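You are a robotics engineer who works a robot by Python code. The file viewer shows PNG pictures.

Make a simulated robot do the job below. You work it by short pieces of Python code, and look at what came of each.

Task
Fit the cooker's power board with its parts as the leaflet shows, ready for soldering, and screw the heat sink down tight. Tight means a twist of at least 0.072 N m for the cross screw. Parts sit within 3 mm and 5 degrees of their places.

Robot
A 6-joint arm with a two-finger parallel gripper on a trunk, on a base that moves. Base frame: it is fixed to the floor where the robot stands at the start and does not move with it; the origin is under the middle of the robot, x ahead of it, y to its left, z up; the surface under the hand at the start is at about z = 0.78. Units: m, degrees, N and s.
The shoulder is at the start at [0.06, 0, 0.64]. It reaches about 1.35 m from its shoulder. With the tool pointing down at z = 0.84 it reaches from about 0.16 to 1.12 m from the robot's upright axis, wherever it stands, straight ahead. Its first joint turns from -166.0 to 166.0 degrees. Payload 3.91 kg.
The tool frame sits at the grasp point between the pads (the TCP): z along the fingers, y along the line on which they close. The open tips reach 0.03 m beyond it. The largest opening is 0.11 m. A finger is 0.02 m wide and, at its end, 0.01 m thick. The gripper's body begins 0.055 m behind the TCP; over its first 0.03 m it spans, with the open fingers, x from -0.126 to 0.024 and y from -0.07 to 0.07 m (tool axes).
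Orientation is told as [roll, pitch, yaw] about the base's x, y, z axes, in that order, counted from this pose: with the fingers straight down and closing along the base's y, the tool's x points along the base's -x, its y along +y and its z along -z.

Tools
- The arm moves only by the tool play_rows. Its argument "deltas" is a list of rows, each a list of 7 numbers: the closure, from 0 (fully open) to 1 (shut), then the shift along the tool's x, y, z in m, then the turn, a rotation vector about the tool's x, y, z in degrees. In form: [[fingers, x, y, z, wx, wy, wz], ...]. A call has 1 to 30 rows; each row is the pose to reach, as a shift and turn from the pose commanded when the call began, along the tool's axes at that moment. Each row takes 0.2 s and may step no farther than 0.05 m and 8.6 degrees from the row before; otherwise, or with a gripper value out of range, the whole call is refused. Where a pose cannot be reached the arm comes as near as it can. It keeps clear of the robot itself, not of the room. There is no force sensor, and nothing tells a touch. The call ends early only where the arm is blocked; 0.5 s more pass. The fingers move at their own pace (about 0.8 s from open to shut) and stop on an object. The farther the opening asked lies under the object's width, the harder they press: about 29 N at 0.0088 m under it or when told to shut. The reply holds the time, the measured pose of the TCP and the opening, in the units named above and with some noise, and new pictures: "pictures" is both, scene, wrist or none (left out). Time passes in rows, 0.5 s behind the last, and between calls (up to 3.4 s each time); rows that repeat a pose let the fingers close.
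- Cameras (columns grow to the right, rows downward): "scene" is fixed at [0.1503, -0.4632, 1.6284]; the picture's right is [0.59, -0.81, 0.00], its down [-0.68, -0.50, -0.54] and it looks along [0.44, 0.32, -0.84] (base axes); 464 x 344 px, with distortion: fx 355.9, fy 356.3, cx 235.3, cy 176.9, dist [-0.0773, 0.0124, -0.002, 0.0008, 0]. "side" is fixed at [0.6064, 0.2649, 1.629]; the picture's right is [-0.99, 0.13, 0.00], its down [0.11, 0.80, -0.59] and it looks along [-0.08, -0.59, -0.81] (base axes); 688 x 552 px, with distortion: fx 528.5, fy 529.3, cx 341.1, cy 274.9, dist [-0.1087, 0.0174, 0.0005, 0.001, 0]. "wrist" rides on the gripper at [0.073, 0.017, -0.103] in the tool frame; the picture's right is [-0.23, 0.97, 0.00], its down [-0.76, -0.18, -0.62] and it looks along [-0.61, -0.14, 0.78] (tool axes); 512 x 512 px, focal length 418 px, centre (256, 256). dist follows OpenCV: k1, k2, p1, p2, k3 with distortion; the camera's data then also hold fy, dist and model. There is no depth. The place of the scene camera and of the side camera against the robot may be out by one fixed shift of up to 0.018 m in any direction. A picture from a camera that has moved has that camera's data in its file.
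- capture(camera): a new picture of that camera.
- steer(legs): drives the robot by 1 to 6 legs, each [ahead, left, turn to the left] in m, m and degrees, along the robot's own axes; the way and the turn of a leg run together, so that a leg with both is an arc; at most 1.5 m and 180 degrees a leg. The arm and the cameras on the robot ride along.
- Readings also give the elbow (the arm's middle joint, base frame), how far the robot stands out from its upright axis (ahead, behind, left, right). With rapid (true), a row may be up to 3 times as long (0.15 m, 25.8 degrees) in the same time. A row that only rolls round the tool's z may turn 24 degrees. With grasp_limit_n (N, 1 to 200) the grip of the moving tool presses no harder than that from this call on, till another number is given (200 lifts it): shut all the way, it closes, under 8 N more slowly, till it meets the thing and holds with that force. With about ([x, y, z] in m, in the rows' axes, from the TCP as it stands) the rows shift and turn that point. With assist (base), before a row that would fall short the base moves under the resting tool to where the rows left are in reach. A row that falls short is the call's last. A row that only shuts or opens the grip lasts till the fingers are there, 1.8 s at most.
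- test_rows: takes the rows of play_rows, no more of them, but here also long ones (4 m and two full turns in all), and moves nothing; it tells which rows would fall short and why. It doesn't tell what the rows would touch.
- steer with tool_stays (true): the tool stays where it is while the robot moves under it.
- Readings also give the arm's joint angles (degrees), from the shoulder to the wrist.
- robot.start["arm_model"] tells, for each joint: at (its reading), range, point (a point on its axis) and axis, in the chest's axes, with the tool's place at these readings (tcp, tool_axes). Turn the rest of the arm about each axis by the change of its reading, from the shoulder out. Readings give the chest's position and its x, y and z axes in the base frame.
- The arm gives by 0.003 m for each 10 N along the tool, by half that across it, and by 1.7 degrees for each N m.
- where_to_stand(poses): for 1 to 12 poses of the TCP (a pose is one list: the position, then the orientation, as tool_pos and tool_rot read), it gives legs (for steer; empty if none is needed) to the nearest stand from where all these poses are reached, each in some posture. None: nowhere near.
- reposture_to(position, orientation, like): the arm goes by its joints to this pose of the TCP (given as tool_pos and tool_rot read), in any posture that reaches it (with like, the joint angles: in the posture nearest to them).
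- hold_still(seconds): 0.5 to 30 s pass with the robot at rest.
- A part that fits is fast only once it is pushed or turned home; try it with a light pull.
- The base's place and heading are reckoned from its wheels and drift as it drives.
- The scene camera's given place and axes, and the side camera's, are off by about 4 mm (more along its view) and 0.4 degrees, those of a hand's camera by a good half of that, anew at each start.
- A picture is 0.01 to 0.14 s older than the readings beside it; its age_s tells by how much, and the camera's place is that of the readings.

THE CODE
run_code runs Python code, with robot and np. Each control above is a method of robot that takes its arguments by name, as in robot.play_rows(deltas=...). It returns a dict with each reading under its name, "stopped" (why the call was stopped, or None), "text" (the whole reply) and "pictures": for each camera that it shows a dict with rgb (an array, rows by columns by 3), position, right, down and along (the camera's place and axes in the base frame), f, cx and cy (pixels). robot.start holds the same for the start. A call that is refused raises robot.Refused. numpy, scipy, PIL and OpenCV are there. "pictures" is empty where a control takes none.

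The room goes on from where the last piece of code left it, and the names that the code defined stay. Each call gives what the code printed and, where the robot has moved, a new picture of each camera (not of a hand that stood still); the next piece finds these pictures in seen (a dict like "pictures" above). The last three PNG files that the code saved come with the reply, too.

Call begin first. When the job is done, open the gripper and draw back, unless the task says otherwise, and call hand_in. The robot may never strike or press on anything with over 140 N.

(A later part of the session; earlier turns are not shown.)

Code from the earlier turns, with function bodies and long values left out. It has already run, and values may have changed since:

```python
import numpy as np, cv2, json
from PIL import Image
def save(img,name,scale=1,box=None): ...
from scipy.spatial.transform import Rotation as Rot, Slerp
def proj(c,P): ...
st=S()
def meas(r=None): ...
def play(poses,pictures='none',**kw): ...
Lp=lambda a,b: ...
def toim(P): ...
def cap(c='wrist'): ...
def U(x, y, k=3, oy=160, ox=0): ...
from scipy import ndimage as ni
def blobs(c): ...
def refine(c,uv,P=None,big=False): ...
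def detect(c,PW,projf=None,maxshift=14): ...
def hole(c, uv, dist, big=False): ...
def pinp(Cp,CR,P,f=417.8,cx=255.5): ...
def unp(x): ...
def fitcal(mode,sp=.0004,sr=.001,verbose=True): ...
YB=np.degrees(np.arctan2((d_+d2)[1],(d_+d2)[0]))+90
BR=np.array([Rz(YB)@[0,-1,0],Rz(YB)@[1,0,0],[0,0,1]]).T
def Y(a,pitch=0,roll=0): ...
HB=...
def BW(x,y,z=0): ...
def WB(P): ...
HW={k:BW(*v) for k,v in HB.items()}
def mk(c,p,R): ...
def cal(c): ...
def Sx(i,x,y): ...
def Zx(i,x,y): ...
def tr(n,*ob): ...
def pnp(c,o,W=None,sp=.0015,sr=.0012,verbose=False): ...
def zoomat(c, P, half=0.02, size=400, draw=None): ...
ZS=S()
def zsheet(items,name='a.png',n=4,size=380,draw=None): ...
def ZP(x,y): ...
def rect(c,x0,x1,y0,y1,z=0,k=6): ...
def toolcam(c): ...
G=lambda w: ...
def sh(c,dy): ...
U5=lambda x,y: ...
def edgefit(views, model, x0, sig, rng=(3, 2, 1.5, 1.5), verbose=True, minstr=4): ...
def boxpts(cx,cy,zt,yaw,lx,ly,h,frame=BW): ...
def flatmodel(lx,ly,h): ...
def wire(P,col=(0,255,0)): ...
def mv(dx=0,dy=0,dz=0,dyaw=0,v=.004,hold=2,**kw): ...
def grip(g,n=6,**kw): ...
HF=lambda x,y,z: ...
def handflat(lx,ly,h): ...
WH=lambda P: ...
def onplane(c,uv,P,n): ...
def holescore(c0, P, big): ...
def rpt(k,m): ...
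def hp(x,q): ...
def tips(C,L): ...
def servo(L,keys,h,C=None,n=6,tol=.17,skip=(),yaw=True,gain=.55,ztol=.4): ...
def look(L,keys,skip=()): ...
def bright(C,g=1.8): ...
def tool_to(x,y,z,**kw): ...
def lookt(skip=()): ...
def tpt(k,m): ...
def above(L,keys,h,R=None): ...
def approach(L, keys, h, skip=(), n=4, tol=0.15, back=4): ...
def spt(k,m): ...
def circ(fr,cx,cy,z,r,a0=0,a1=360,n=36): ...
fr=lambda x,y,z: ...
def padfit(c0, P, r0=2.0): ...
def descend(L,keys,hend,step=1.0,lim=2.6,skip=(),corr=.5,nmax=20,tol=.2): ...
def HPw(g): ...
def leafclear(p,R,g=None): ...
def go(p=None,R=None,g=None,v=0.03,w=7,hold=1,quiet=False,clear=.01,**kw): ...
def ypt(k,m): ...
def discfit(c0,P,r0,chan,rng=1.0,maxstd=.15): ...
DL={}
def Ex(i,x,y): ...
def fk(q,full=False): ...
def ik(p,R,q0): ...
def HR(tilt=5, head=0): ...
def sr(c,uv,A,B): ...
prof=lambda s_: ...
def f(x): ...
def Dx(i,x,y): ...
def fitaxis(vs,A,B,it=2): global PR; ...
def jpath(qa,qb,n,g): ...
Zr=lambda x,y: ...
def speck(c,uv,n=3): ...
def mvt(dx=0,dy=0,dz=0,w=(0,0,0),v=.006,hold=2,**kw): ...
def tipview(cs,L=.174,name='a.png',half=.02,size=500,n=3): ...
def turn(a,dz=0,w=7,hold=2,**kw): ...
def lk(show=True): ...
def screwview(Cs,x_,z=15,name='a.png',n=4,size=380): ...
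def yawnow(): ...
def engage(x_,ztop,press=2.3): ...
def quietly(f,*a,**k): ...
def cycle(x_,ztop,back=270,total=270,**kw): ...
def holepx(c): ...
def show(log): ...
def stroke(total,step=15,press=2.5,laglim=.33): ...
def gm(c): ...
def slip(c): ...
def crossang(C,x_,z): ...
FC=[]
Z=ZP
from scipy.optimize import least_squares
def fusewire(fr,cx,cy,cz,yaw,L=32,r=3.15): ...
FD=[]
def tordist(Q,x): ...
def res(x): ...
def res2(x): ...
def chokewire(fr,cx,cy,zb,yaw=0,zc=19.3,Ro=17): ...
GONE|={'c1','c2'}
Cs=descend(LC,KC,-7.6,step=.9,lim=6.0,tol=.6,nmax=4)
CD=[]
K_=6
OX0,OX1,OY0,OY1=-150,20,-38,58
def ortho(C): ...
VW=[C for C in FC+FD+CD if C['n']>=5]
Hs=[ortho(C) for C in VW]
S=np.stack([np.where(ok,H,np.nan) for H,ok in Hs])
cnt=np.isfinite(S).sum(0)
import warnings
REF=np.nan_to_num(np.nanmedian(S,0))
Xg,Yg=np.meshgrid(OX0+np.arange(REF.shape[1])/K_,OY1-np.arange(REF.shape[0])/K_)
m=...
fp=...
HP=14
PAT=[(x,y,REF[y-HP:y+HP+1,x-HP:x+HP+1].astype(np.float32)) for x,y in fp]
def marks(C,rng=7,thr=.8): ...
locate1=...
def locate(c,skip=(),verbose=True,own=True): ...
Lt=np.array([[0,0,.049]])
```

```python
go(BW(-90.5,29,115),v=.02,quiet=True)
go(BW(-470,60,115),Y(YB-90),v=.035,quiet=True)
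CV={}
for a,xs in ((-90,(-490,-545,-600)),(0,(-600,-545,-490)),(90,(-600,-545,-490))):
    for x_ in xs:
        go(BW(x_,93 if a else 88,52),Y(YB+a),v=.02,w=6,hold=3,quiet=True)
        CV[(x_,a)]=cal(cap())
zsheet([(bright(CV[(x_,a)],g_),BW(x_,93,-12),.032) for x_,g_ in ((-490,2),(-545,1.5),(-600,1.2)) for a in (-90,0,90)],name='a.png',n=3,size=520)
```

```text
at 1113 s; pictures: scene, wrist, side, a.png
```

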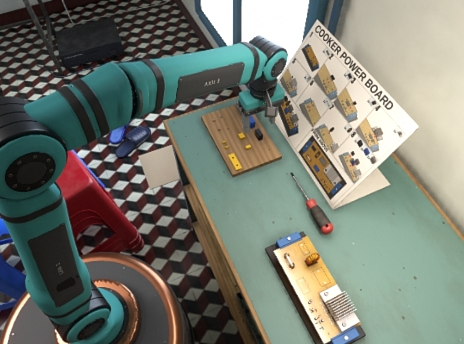

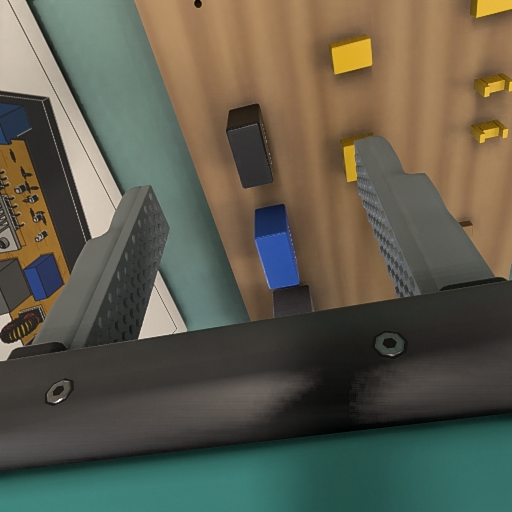

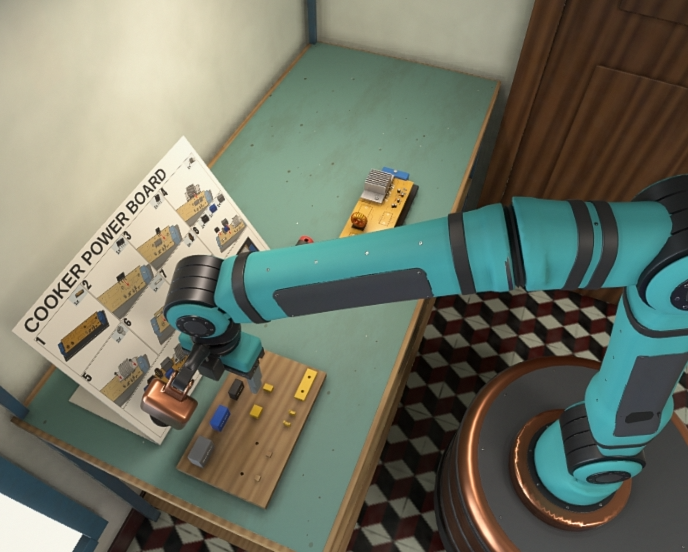

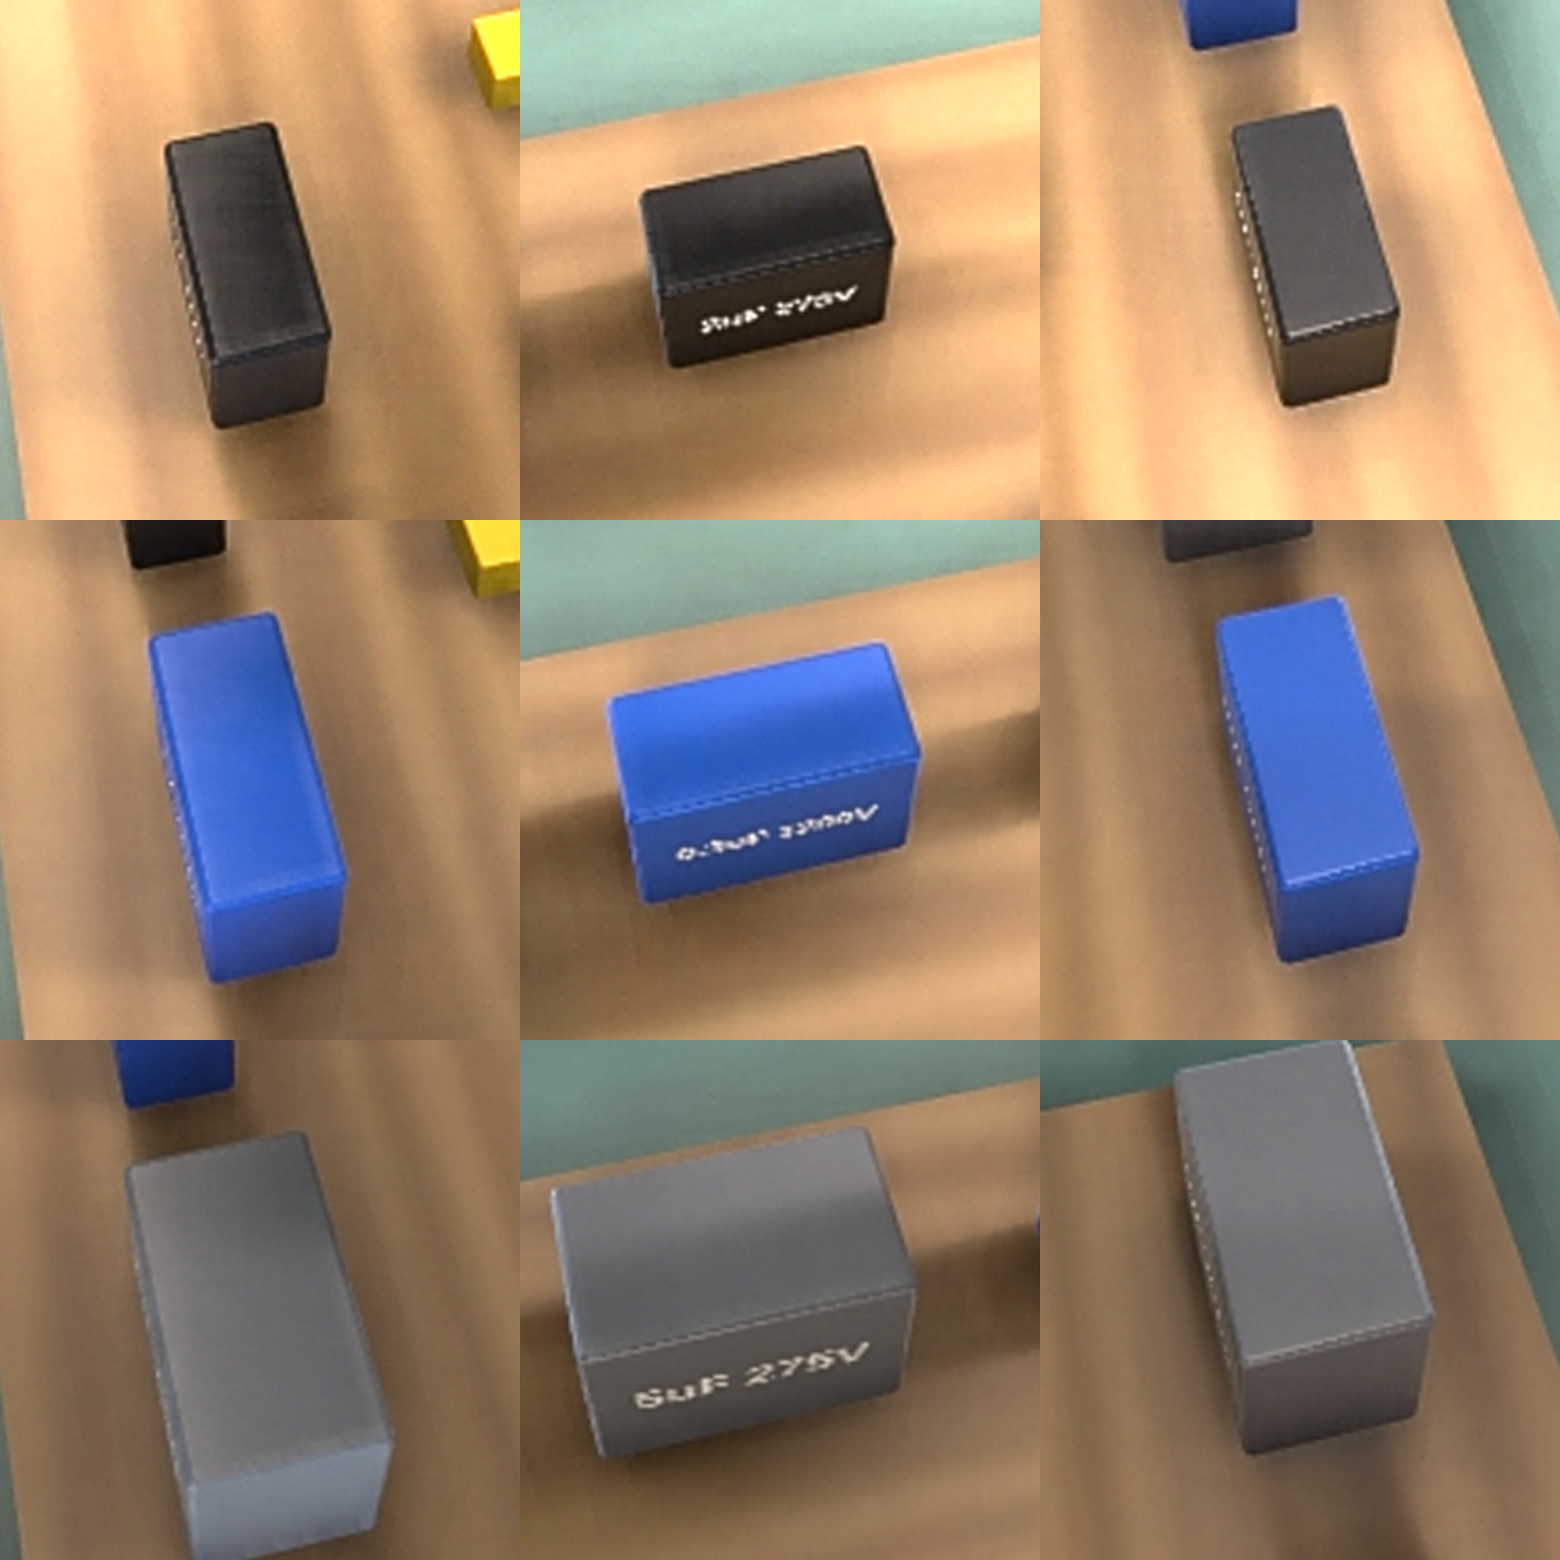

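```python
CK={'k':[(2,163,143),(1,274,119),(3,209,364),(0,333,336),(7,216,431),(4,325,405),(3,638,191),(2,865,143),(0,661,295),(1,896,241),(4,671,370),(5,885,321),(0,1230,127),(3,1338,103),(1,1281,343),(2,1401,315),(5,1284,409),(6,1391,384)],
'b':[(2,148,637),(1,275,610),(3,204,910),(0,349,878),(7,211,986),(4,338,955),(3,606,699),(2,884,640),(0,630,822),(1,922,755),(4,645,906),(5,907,845),(0,1215,621),(3,1344,593),(1,1280,891),(2,1421,858),(5,1282,966),(6,1407,936)],
'g':[(2,123,1168),(1,303,1129),(3,186,1488),(0,396,1440),(4,374,1529),(3,549,1192),(2,867,1126),(0,581,1363),(1,918,1286),(4,601,1460),(5,900,1389),(0,1174,1072),(1,1238,1366),(2,1435,1319),(5,1245,1458),(6,1416,1416)]}
CAP={}
for k,x_ in (('k',-490),('b',-545),('g',-600)):
    ob=[(i,)+Z(u,v) for i,u,v in CK[k]]
    vs=[]; [vs.append(id(o[1])) for o in ob if id(o[1]) not in vs]
    def res(x):
        r=[]
        for i,c,uv in ob:
            j=vs.index(id(c)); P=boxpts(*x[:7])[i]+BR@x[7+3*j:10+3*j]/1000; r+=list((proj(c,P)-uv)/.25)
        return np.r_[r,x[7:]/.5]
    o=least_squares(res,np.r_[x_,93,0,0,30,15,22,np.zeros(9)]); CAP[k]=o.x[:7]
    print(k,np.round(o.x[:7],2),'bottom',round(o.x[2]-o.x[6],2),np.round(o.x[7:],1),'rms px',round(np.std(o.fun[:-9])*.25,2))
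```

```text
k [-491.08   94.74   -2.91   -0.01   27.24   13.45   21.8 ] bottom -24.71 [ 0.3  0.4  0.4 -0.2 -0.3  0.1 -0.1 -0.1 -0.5] rms px 0.24
b [-545.97   95.02   -1.58   -0.05   33.61   15.64   25.22] bottom -26.8 [ 0.4  0.2 -0.  -0.6  0.1 -0.1  0.2 -0.3  0.1] rms px 0.22
g [-605.93   94.69    3.66   -0.01   37.21   21.29   29.02] bottom -25.37 [ 0.   0.9 -0.   0.5 -0.3  0.  -0.5 -0.7  0. ] rms px 0.42
at 1113 s; pictures: none, as the robot has not moved
```

```python
def capwire(fr,x,pitch,leg=6.2):
    P=boxpts(*x[:7],frame=fr); out=[(P[[0,1,2,3,0]],(0,255,0)),(P[[0,4,7,3]],(0,255,0)),(P[[4,5,1]],(0,255,0))]
    return out
def approach(k,zt,op):
    x=CAP[k]
    go(BW(x[0]+.2,x[1]-8,70),Y(YB-90),g=G(op),v=.02,w=6,hold=1,quiet=True)
    go(BW(x[0]+.2,x[1]+.2,x[2]+36),v=.008,hold=3,quiet=True)
    Ca=cal(cap()); print(WB(Ca['p']))
    return Ca
Ca=approach('k',10.5,.026)
zsheet([(bright(Ca,1.6),BW(CAP['k'][0],CAP['k'][1],-8),.032)],name='a.png',n=1,size=800,draw=capwire(BW,CAP['k'],21))
```

```text
[-487.3495   92.1701   29.043 ]
at 1119 s; pictures: scene, wrist, side, a.png
```

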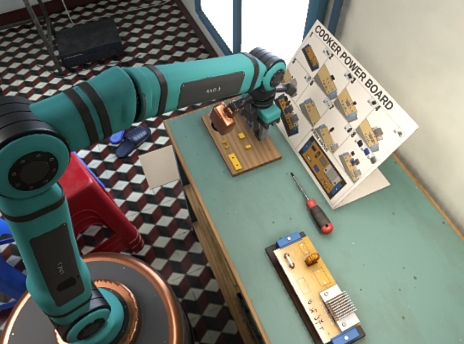

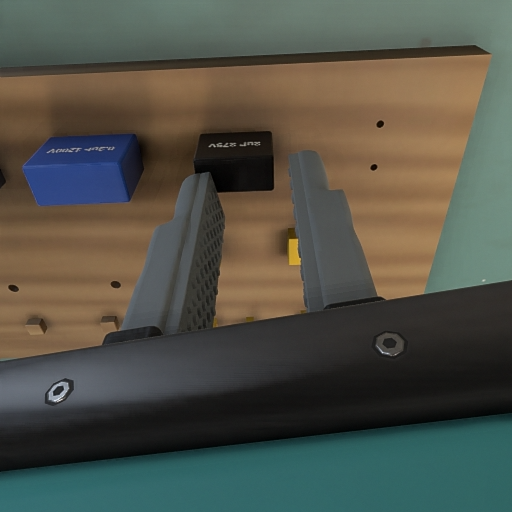

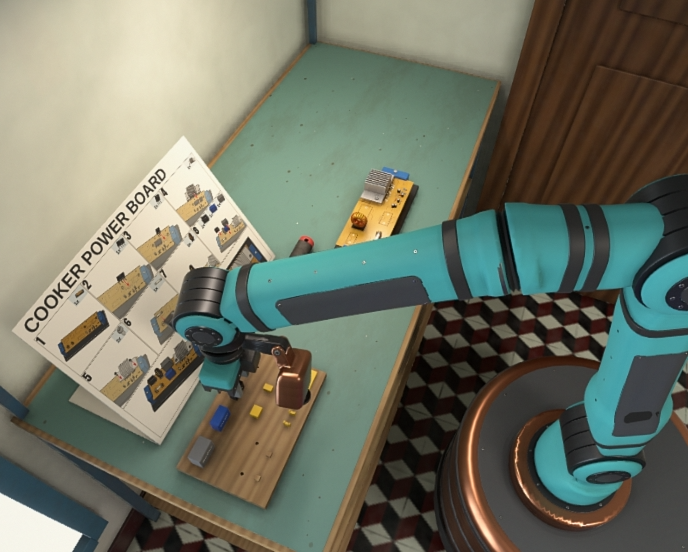

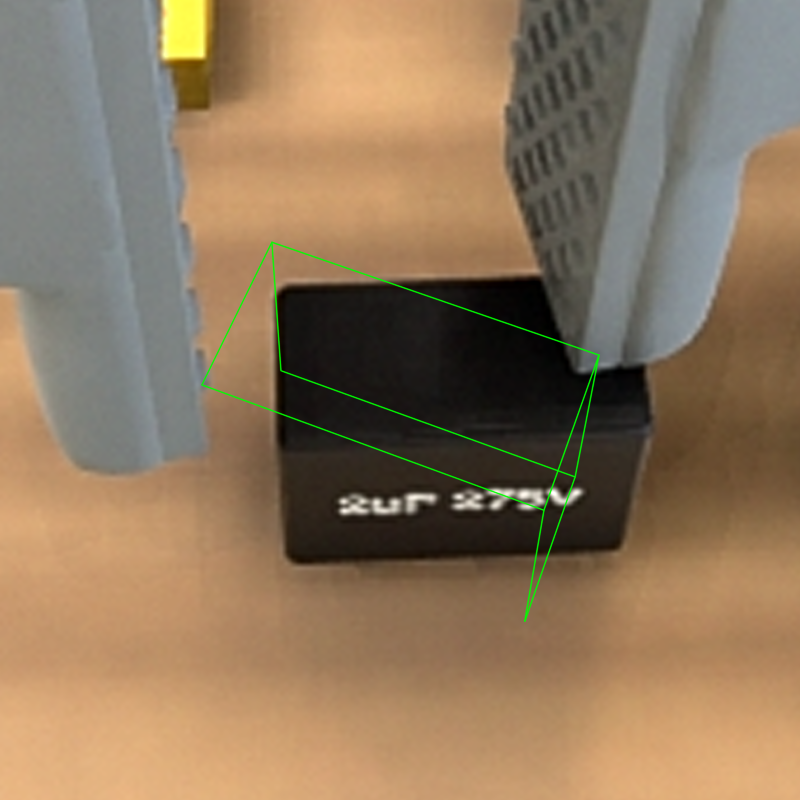

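```python
print(st.last['text']); print(WB(st.p), WB(meas(st.last)[0]))
print(round(leafclear(*meas(st.last))*1000,1))
```

```text
t: 1119.0
tool_pos: [0.7196, -0.1284, 0.8462]
tool_rot: [0.5, -0.3, 161.7]
width: 0.026
joint angles: [10.8, 9.6, 0.0, 102.3, -0.5, 68.1, -172.3]
elbow: [0.2017, -0.0255, 1.2174]
joints allow a turn about the tool's z of: [340.0, 0.0]
robot x, y, heading: [0.003, 0.001, -0.2]
stands out: [0.812, 0.305, 0.305, 0.305]
chest position: [0.0625, -0.0001, 0.6397]
chest axes: [[1.0, 0.0, -0.0037], [0.0, 1.0, 0.0005], [0.0037, -0.0005, 1.0]]
[-490.8803   94.9381   33.0861] [-483.8187   89.4021   25.    ]
41.6
at 1119 s; pictures: none, as the robot has not moved
```

```python
st.p,st.R=meas(st.last)
if 'play0' not in globals(): play0=play
def play(poses,pictures='none',**kw):
    for i in range(0,len(poses),30):
        r=play0(poses[i:i+30],pictures=pictures if i+30>=len(poses) else 'none',**kw)
        p,R=meas(r); ea=np.degrees(np.linalg.norm(Rot.from_matrix(R@st.R.T).as_rotvec()))
        if np.linalg.norm(p-st.p)>.012 or ea>2.5:
            print('SHORT',r['text']); st.p,st.R=p,R; raise RuntimeError('short')
    return r
mvt(0,0,-60,v=.008)
turn(-60,w=6)
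r=robot.reposture_to(position=list(BW(-491,80,85)),orientation=[0,0,YB+90]); print(r['text']); st.last=r; st.p,st.R=BW(-491,80,85),Y(YB+90)
print(WB(meas(r)[0]))
```

```text
t 1121.1 pos [ 0.7209 -0.1282  0.9068] rot [0.5, -0.2, 161.9] w 0.026 err_mm [ 0.8 -0.2  0.6] err_deg [-0.  -0.1  0.2] stop None
t: 1125.4
tool_pos: [0.7153, -0.1174, 0.9071]
tool_rot: [0.1, 0.4, 60.7]
width: 0.026
joint angles: [10.1, 7.5, 0.0, 98.6, -0.2, 73.9, -70.8]
elbow: [0.1811, -0.0237, 1.2216]
robot x, y, heading: [0.003, 0.001, -0.2]
stands out: [0.836, 0.305, 0.305, 0.305]
chest position: [0.0625, -0.0001, 0.6397]
chest axes: [[1.0, 0.0, -0.0036], [0.0, 1.0, 0.0005], [0.0036, -0.0005, 1.0]]
[-491.3161   80.2763   85.9   ]
at 1125 s; pictures: scene, wrist, side
```

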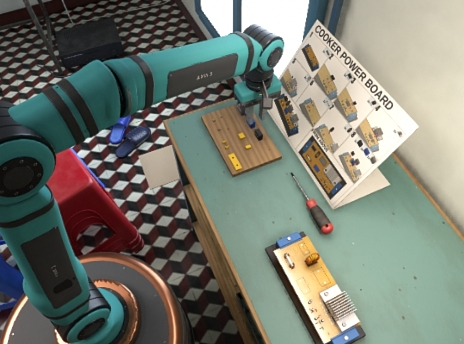

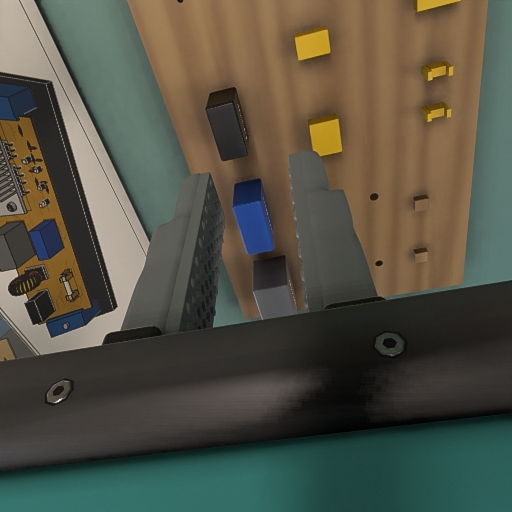

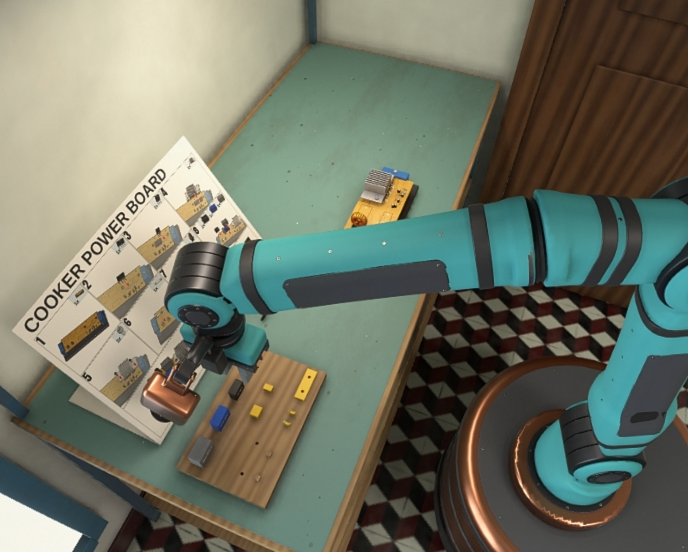

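```python
go(R=Y(YB),w=6); go(R=Y(YB-90),w=6)
Ca=approach('k',10.5,.026)
print(WB(st.p),WB(meas(st.last)[0]))
zsheet([(bright(Ca,1.6),BW(CAP['k'][0],CAP['k'][1],-8),.032)],name='a.png',n=1,size=800,draw=capwire(BW,CAP['k'],21))
```

```text
t 1128.9 pos [ 0.7154 -0.1171  0.9073] rot [0.0, -0.2, -29.4] w 0.026 err_mm [0.5 0.4 1.1] err_deg [-0.1 -0.2 -0.2] stop None
t 1132.3 pos [ 0.7149 -0.1176  0.9062] rot [-0.2, 0.2, -119.1] w 0.026 err_mm [-0.  -0.1  0. ] err_deg [0.3 0.1 0.1] stop None
[-490.7293   95.034    32.593 ]
[-490.8803   94.9381   33.0861] [-490.5783   95.1298   32.1   ]
at 1135 s; pictures: scene, wrist, side, a.png
```

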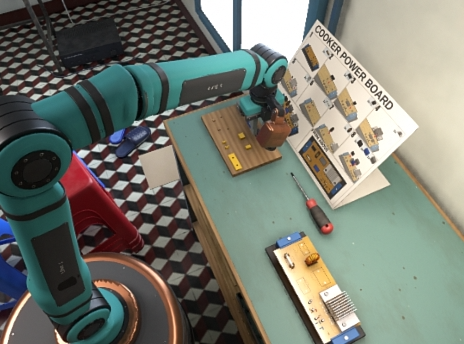

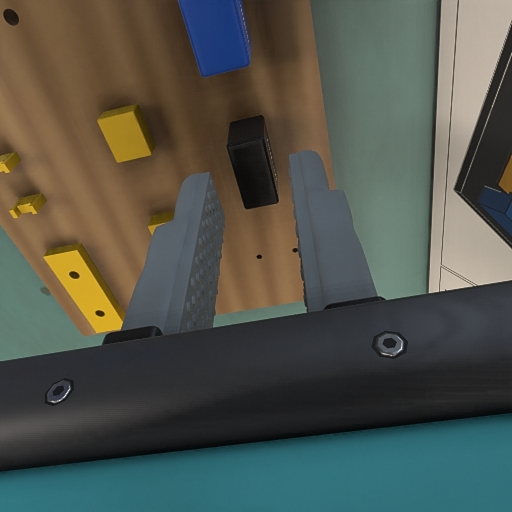

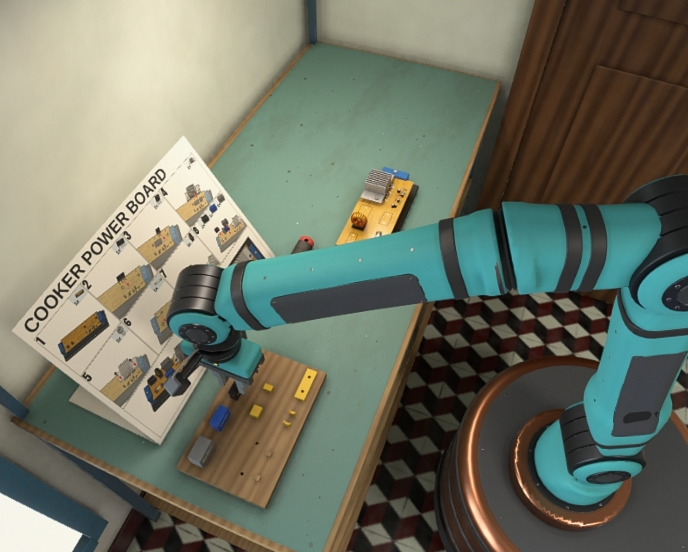

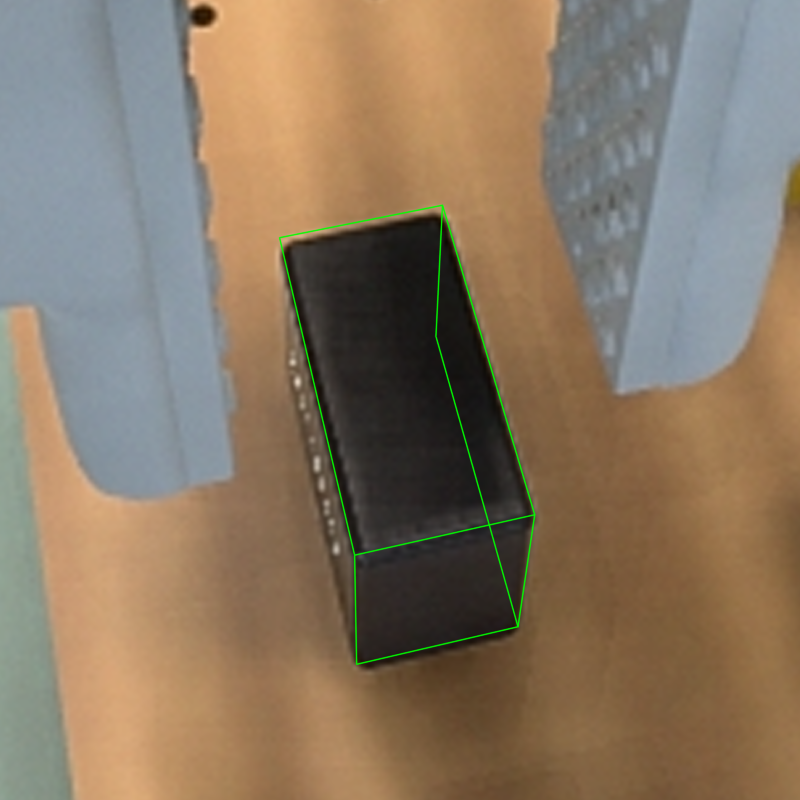

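```python
def pickcap(k,z,dx=-.3,dy=.2):
    x=CAP[k]
    go(BW(x[0]+dx,x[1]+dy,z+6),v=.006,hold=1,quiet=True)
    go(BW(x[0]+dx,x[1]+dy,z),v=.003,hold=3)
    c0=cap(); zz=[WB(c0['tp'])[2]]
    grip(G(max(0,x[5]/1000-.012)),7,grasp_limit_n=20)
    c1=cap(); zz.append(WB(c1['tp'])[2])
    for i in range(3): mv(0,0,3,v=.002,quiet=True,hold=1)
    mv(0,0,40,v=.008); c2=cap(); print('z meas',zz)
    return c0,c1,c2
c0,c1,c2=pickcap('k',10.5)
zsheet([(bright(toolcam(c),2),HF(0,0,-22),.026) for c in (c0,c1,c2)],name='a.png',n=3,size=520)
```

```text
t 1137.0 pos [ 0.7285 -0.1249  0.8319] rot [-0.2, 0.2, -119.1] w 0.026 err_mm [ 0.4 -0.4  0.2] err_deg [0.3 0.1 0.1] stop None
t 1139.0 pos [ 0.7283 -0.1246  0.8317] rot [-0.3, 0.2, -119.1] w 0.013 err_mm [ 0.2 -0.1  0. ] err_deg [0.3 0.2 0.1] stop None
t 1143.1 pos [ 0.7282 -0.1243  0.8805] rot [-0.2, 0.2, -119.0] w 0.013 err_mm [ 0.1  0.2 -0.2] err_deg [0.3 0.1 0.2] stop None
z meas [np.float64(10.699999999999932), np.float64(10.499999999999954)]
at 1143 s; pictures: scene, wrist, side, a.png
```

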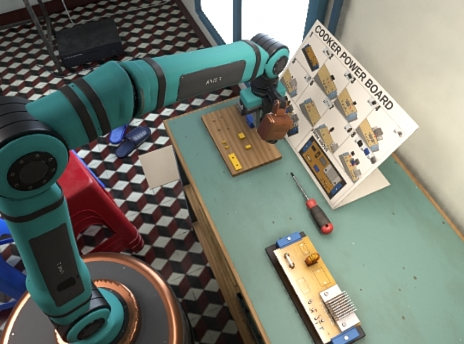

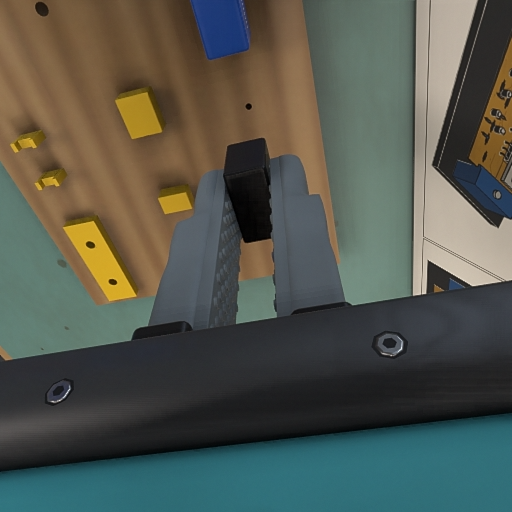

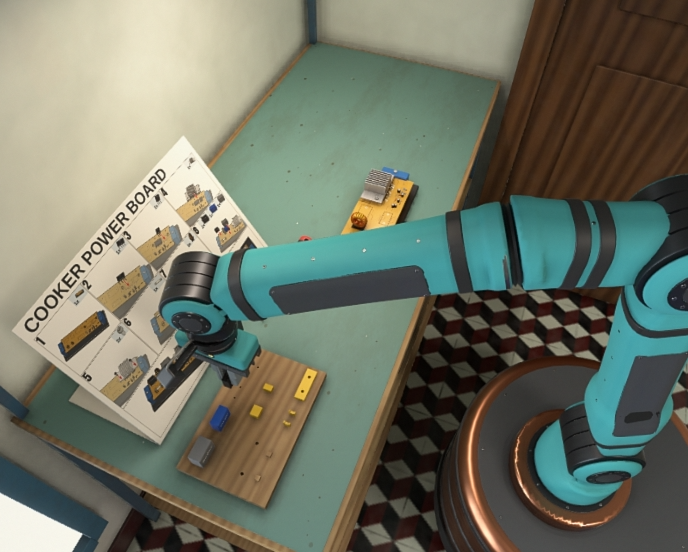

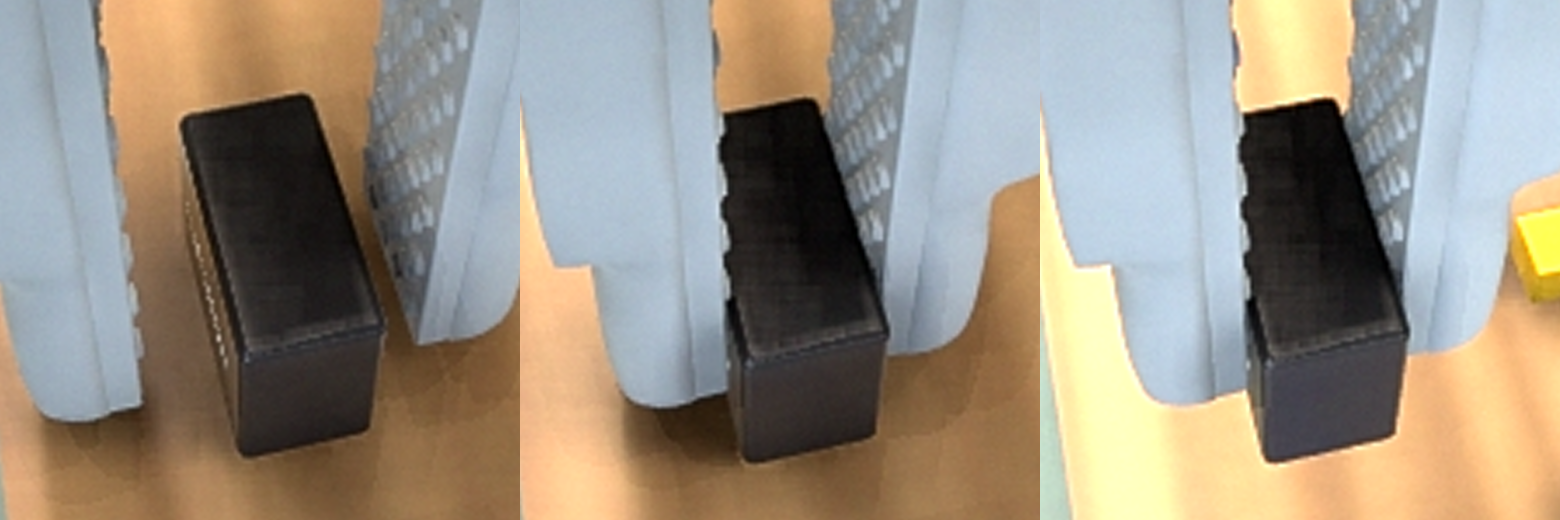

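```python
def edgepts(c,A,B,ts,rng=3.5,ch=None):
    im=c['rgb'].astype(float); im=im.mean(2) if ch is None else ch(im)
    a,b=proj(c,A),proj(c,B); d=(b-a)/np.linalg.norm(b-a); n=np.array([-d[1],d[0]]); out=[]
    s=np.arange(-rng,rng+.01,.05)
    for t in ts:
        p=a+(b-a)*t
        v=np.mean([ni.map_coordinates(im,[(p[1]+d[1]*u+n[1]*s),(p[0]+d[0]*u+n[0]*s)],order=3) for u in (-1,0,1)],0)
        g=np.abs(np.gradient(ni.gaussian_filter1d(v,6))); j=g[8:-8].argmax()+8
        out.append(p+n*s[j])
    return np.array(out)
def capfit(c,k,zc,x0=(-.1,0),ch=None,show=True,name='a.png',g=2):
    tc=toolcam(c); L,Wd,Hh=CAP[k][4:7]; x=np.array([x0[0],x0[1],zc])
    def P(x): return boxpts(x[0],x[1],x[2]+Hh/2,0,Wd,L,Hh,HF)
    for it in range(3):
        B=P(x); rng=5 if it==0 else 3
        E={'far':(3,2,np.linspace(.5,.85,6)),'near':(4,5,np.linspace(.2,.8,8)),'rv':(1,5,np.linspace(.35,.8,5)),'lb':(7,4,np.linspace(.88,.95,3))}
        pts={n_:edgepts(tc,B[i],B[j],ts,rng,ch) for n_,(i,j,ts) in E.items()}
        def res(q):
            B=P([q[0],q[1],zc]); r=[]
            for n_,(i,j,ts) in E.items():
                a,b=proj(tc,B[i]),proj(tc,B[j]); d=(b-a)/np.linalg.norm(b-a); nn=np.array([-d[1],d[0]])
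                sg={'far':1,'near':-1,'rv':1,'lb':-1}[n_]
                r+=list((pts[n_]-a)@nn*sg-(q[2] if n_ in('far','near') else q[3]))
            return np.array(r)
        o=least_squares(res,[x[0],x[1],0,0],loss='soft_l1',f_scale=.3); x[:2]=o.x[:2]
    print('centre',np.round(x,2),'edge bias px',np.round(o.x[2:],2),'rms',round(o.fun.std(),2))
    if show:
        B=P(x); dr=[(B[[0,1,2,3,0]],(0,255,0)),(B[[0,4,7,3]],(0,255,0)),(B[[4,5,1]],(0,255,0))]
        zsheet([(bright(tc,g),HF(*x),.028)],name=name,n=1,size=900,draw=dr)
        im=np.array(Image.open(name)); Mi=np.linalg.inv(np.vstack([ZS.M[0],[0,0,1]]))
        for n_ in pts:
            for p in pts[n_]: q=Mi@[p[0],p[1],1]; cv2.circle(im,(int(q[0]),int(q[1])),2,(255,0,0),-1)
        save(im,name)
    return x
for zc in (-24.5,-26): capfit(c2,'k',zc,show=False)
XK=capfit(c2,'k',-25.2)
```

```text
centre [ -0.32  -0.78 -24.5 ] edge bias px [-0.15  0.01] rms 0.07
centre [ -0.07   0.05 -26.  ] edge bias px [-0.72 -0.33] rms 0.06
centre [ -0.21  -0.39 -25.2 ] edge bias px [-0.42 -0.16] rms 0.06
at 1143 s; pictures: a.png
```

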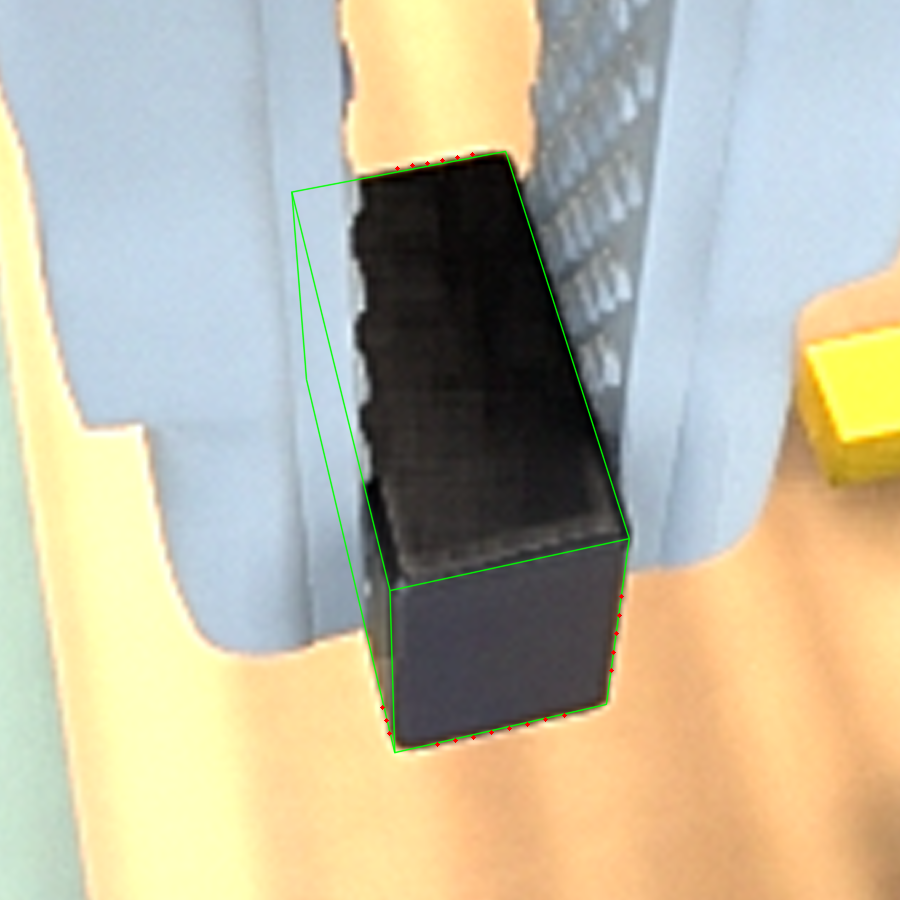

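```python
def legs(x,k,pitch,leg=6.2):
    z=x[2]-CAP[k][6]/2-.2-leg
    return np.array([HF(x[0],x[1]-pitch/2,z),HF(x[0],x[1]+pitch/2,z)])
XK=capfit(c2,'k',-25.6,show=False); LK=legs(XK,'k',21); KK=['k1','k2']
go(BW(-480,55,115),v=.02,quiet=True)
go(BW(-125.5,31,115),v=.03,quiet=True)
go(above(LK,KK,48),v=.012,quiet=True)
C=look(LK,KK)
go(above(LK,KK,16),v=.008,quiet=True)
GONE|={'k1','k2'}
go(above(LK,KK,4),v=.005,hold=2,quiet=True)
C=servo(LK,KK,2.6,n=8,tol=.2,gain=.7,ztol=.6)
zsheet([(bright(C,1.2),BW(-125.5,31,12),.035)],name='a.png',n=1,size=800)
```

```text
centre [ -0.14  -0.17 -25.6 ] edge bias px [-0.57 -0.25] rms 0.06
  tips at [ 0.47 -0.44 47.75] | n 28 rms 0.12 act-cmd [ 0.46 -0.42 -0.25] w 0.013
  tip error [ 0.46 -0.2   1.1 ] yaw 0.08 | n 14 rms 0.09 act-cmd [ 0.44 -0.21 -0.3 ]
  tip error [0.3  0.2  0.56] yaw 0.12 | n 16 rms 0.10 act-cmd [0.58 0.05 0.26]
  tip error [0.3  0.26 0.28] yaw 0.12 | n 16 rms 0.12 act-cmd [0.82 0.27 0.37]
  tip error [-0.25 -0.38 -0.08] yaw 0.13 | n 13 rms 0.13 act-cmd [ 0.45 -0.21  0.21]
  tip error [-0.28 -0.15 -0.66] yaw 0.11 | n 12 rms 0.12 act-cmd [ 0.3  -0.23 -0.43]
  tip error [-0.44  0.1  -0.01] yaw 0.14 | n 13 rms 0.11 act-cmd [-0.12 -0.1  -0.24]
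  tip error [ 0.46 -0.14  0.4 ] yaw 0.11 | n 13 rms 0.06 act-cmd [ 0.51 -0.25  0.16]
  tip error [0.3  0.16 0.04] yaw 0.13 | n 15 rms 0.11 act-cmd [ 0.64 -0.06  0.08]
  tip error [0.34 0.13 0.01] yaw 0.12 | n 14 rms 0.07 act-cmd [0.9  0.01 0.08]
at 1157 s; pictures: scene, wrist, side, a.png
```

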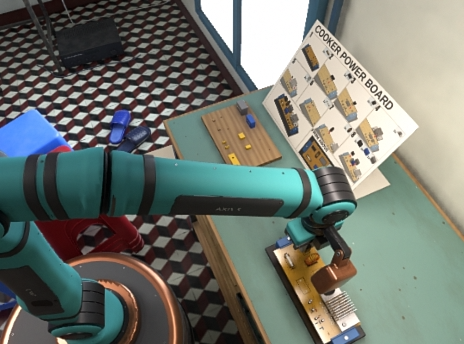

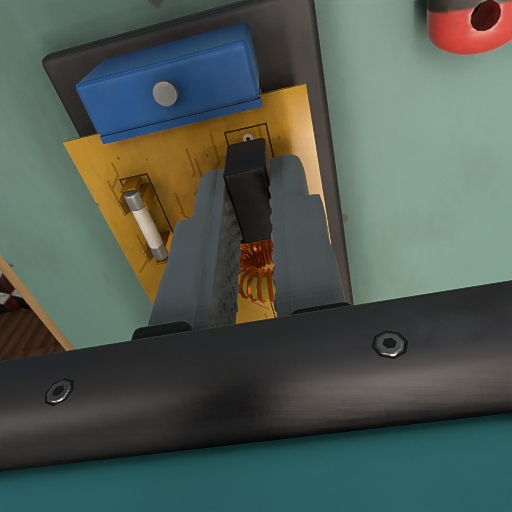

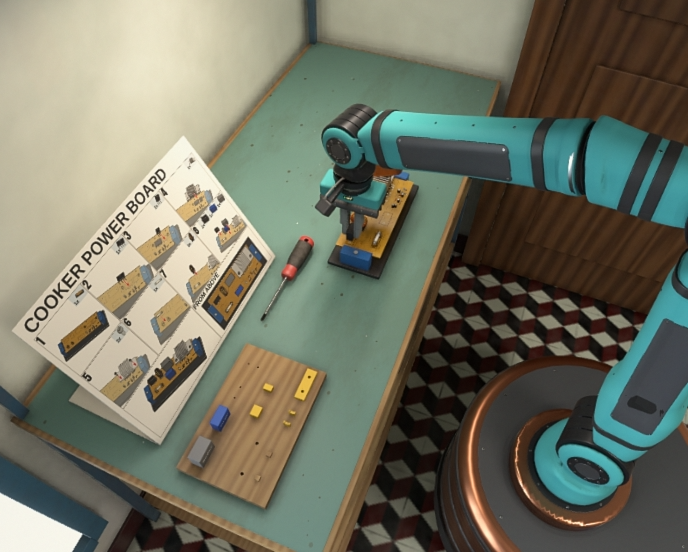

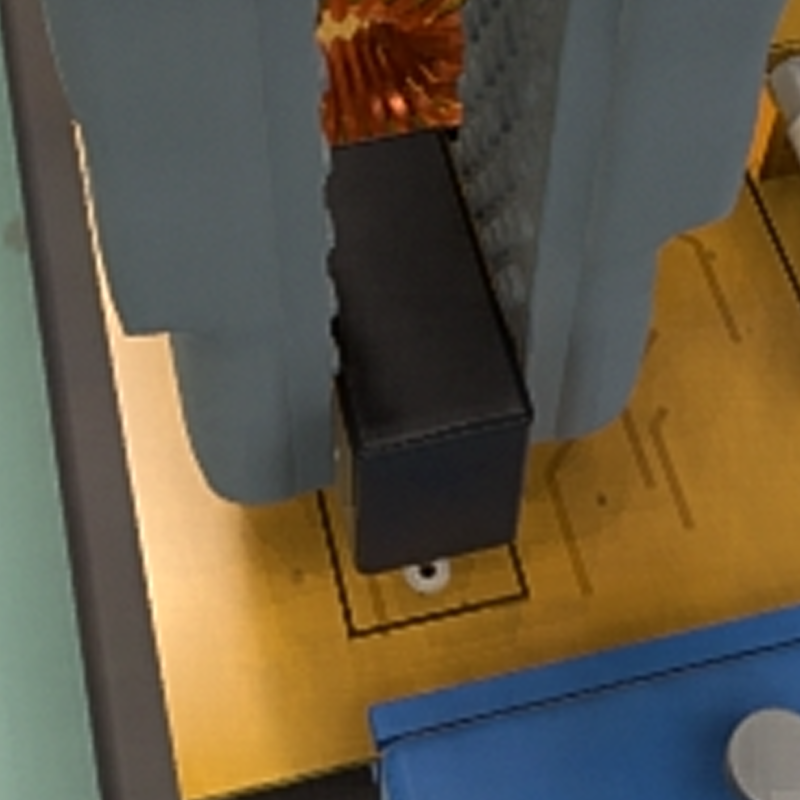

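```python
def creep(L,keys,hend=-1.6,tol=.22,lim=1.7,n=30,hfree=.45):
    H=np.array([list(HB[k])+[0] for k in keys]); Cs=[]
    for i in range(n):
        C=look(L,keys); Cs.append(C); t=(tips(C,L)-H).mean(0)
        if t[2]<hend: return Cs,'in'
        if C['d'][2]>lim: return Cs,'contact'
        e=np.where(np.abs(t[:2])>tol*.6,-.6*t[:2],0)
        if t[2]>1.6: dz=-min(.8,t[2]-1.2)
        elif np.abs(t[:2]).max()<tol or t[2]<-.3: dz=-.6
        else: dz=0 if t[2]>hfree else .5
        if t[2]<-.3: e*=0
        mv(e[0],e[1],dz,quiet=True)
    return Cs,'out'
Cs,s=creep(LK,KK); print(s)
```

```text
tips at [0.35 0.13 2.6 ] | n 14 rms 0.07 act-cmd [0.9  0.01 0.07] w 0.013
  tips at [0.36 0.13 2.6 ] | n 14 rms 0.07 act-cmd [1.12 0.02 0.87] w 0.013
  tips at [-0.61  0.21  1.48] | n 13 rms 0.10 act-cmd [0.39 0.23 0.55] w 0.013
  tips at [-0.55  0.22  1.33] | n 13 rms 0.08 act-cmd [0.03 0.51 0.4 ] w 0.013
  tips at [0.2  0.27 1.73] | n 13 rms 0.09 act-cmd [0.53 0.56 0.8 ] w 0.013
  tips at [0.04 0.16 1.3 ] | n 13 rms 0.12 act-cmd [0.44 0.63 0.91] w 0.013
  tips at [-0.37  0.02 -0.06] | n 12 rms 0.07 act-cmd [0.07 0.47 0.15] w 0.013
  tips at [0.28 0.03 0.45] | n 13 rms 0.09 act-cmd [0.47 0.52 0.15] w 0.013
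  tips at [0.29 0.09 1.14] | n 13 rms 0.13 act-cmd [0.62 0.62 0.34] w 0.013
  tips at [-0.48  0.1   0.77] | n 12 rms 0.13 act-cmd [ 0.04  0.72 -0.03] w 0.013
  tips at [0.08 0.07 0.38] | n 13 rms 0.12 act-cmd [ 0.33  0.61 -0.42] w 0.013
  tips at [0.16 0.06 0.38] | n 13 rms 0.12 act-cmd [0.41 0.6  0.18] w 0.013
  tips at [ 0.13  0.09 -0.4 ] | n 13 rms 0.05 act-cmd [ 0.46  0.63 -0.  ] w 0.013
  tips at [ 0.11  0.1  -0.49] | n 13 rms 0.05 act-cmd [0.43 0.63 0.52] w 0.013
  tips at [ 0.12  0.09 -0.55] | n 12 rms 0.06 act-cmd [0.44 0.67 1.06] w 0.013
  tips at [ 0.06  0.09 -1.05] | n 12 rms 0.08 act-cmd [0.34 0.65 1.16] w 0.013
  tips at [ 0.05  0.11 -1.18] | n 12 rms 0.07 act-cmd [0.3  0.66 1.62] w 0.013
  tips at [ 0.02  0.12 -1.17] | n 12 rms 0.08 act-cmd [0.27 0.63 2.23] w 0.013
contact
at 1169 s; pictures: scene, wrist, side
```

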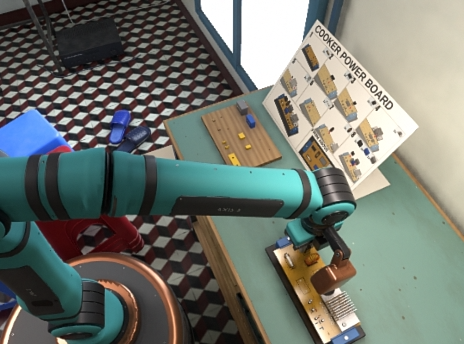

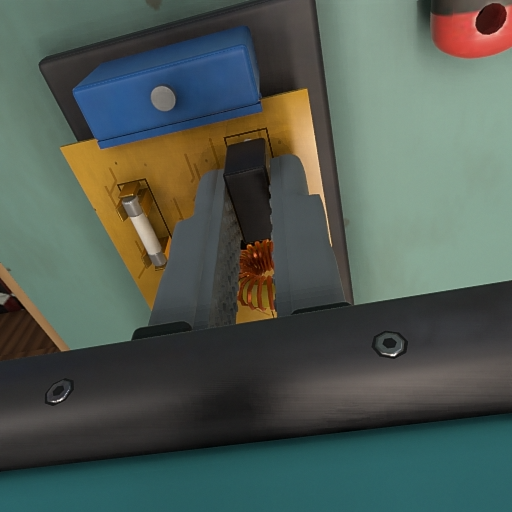

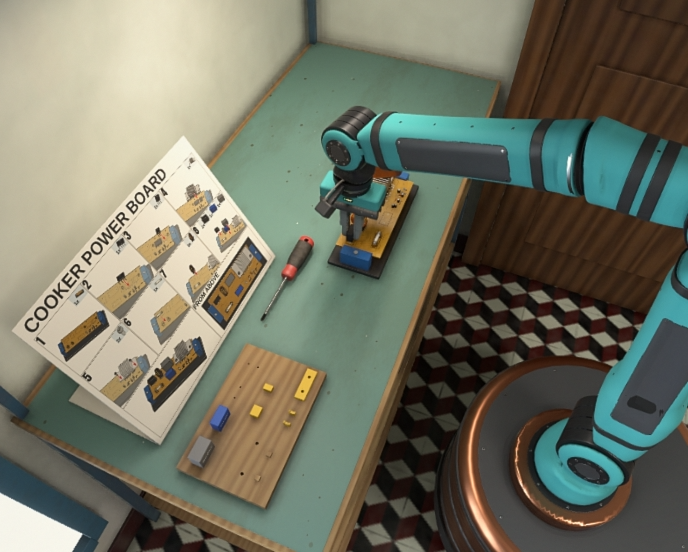

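```python
mv(.1,.3,0,quiet=True)
Cs=descend(LK,KK,-3.0,step=.6,lim=2.9,tol=.5,nmax=4)
zsheet([(bright(Cs[-1],1.8),BW(-136,31,0),.01),(bright(toolcam(Cs[-1]['raw']),2),HF(0,0,-22),.026)],name='a.png',n=2,size=700,draw=[(circ(BW,-136,31,0,.8),(0,255,0))])
```

```text
tips at [ 0.21  0.06 -2.27] | n 10 rms 0.04 act-cmd [0.4  0.36 1.73] w 0.013
  tips at [ 0.24  0.05 -2.37] | n 9 rms 0.05 act-cmd [0.44 0.35 2.24] w 0.013
  tips at [ 0.18  0.05 -2.71] | n 10 rms 0.05 act-cmd [0.43 0.19 2.5 ] w 0.013
  tips at [ 0.23 -0.01 -2.88] | n 9 rms 0.05 act-cmd [0.46 0.14 2.92] w 0.013
at 1173 s; pictures: scene, wrist, side, a.png
```

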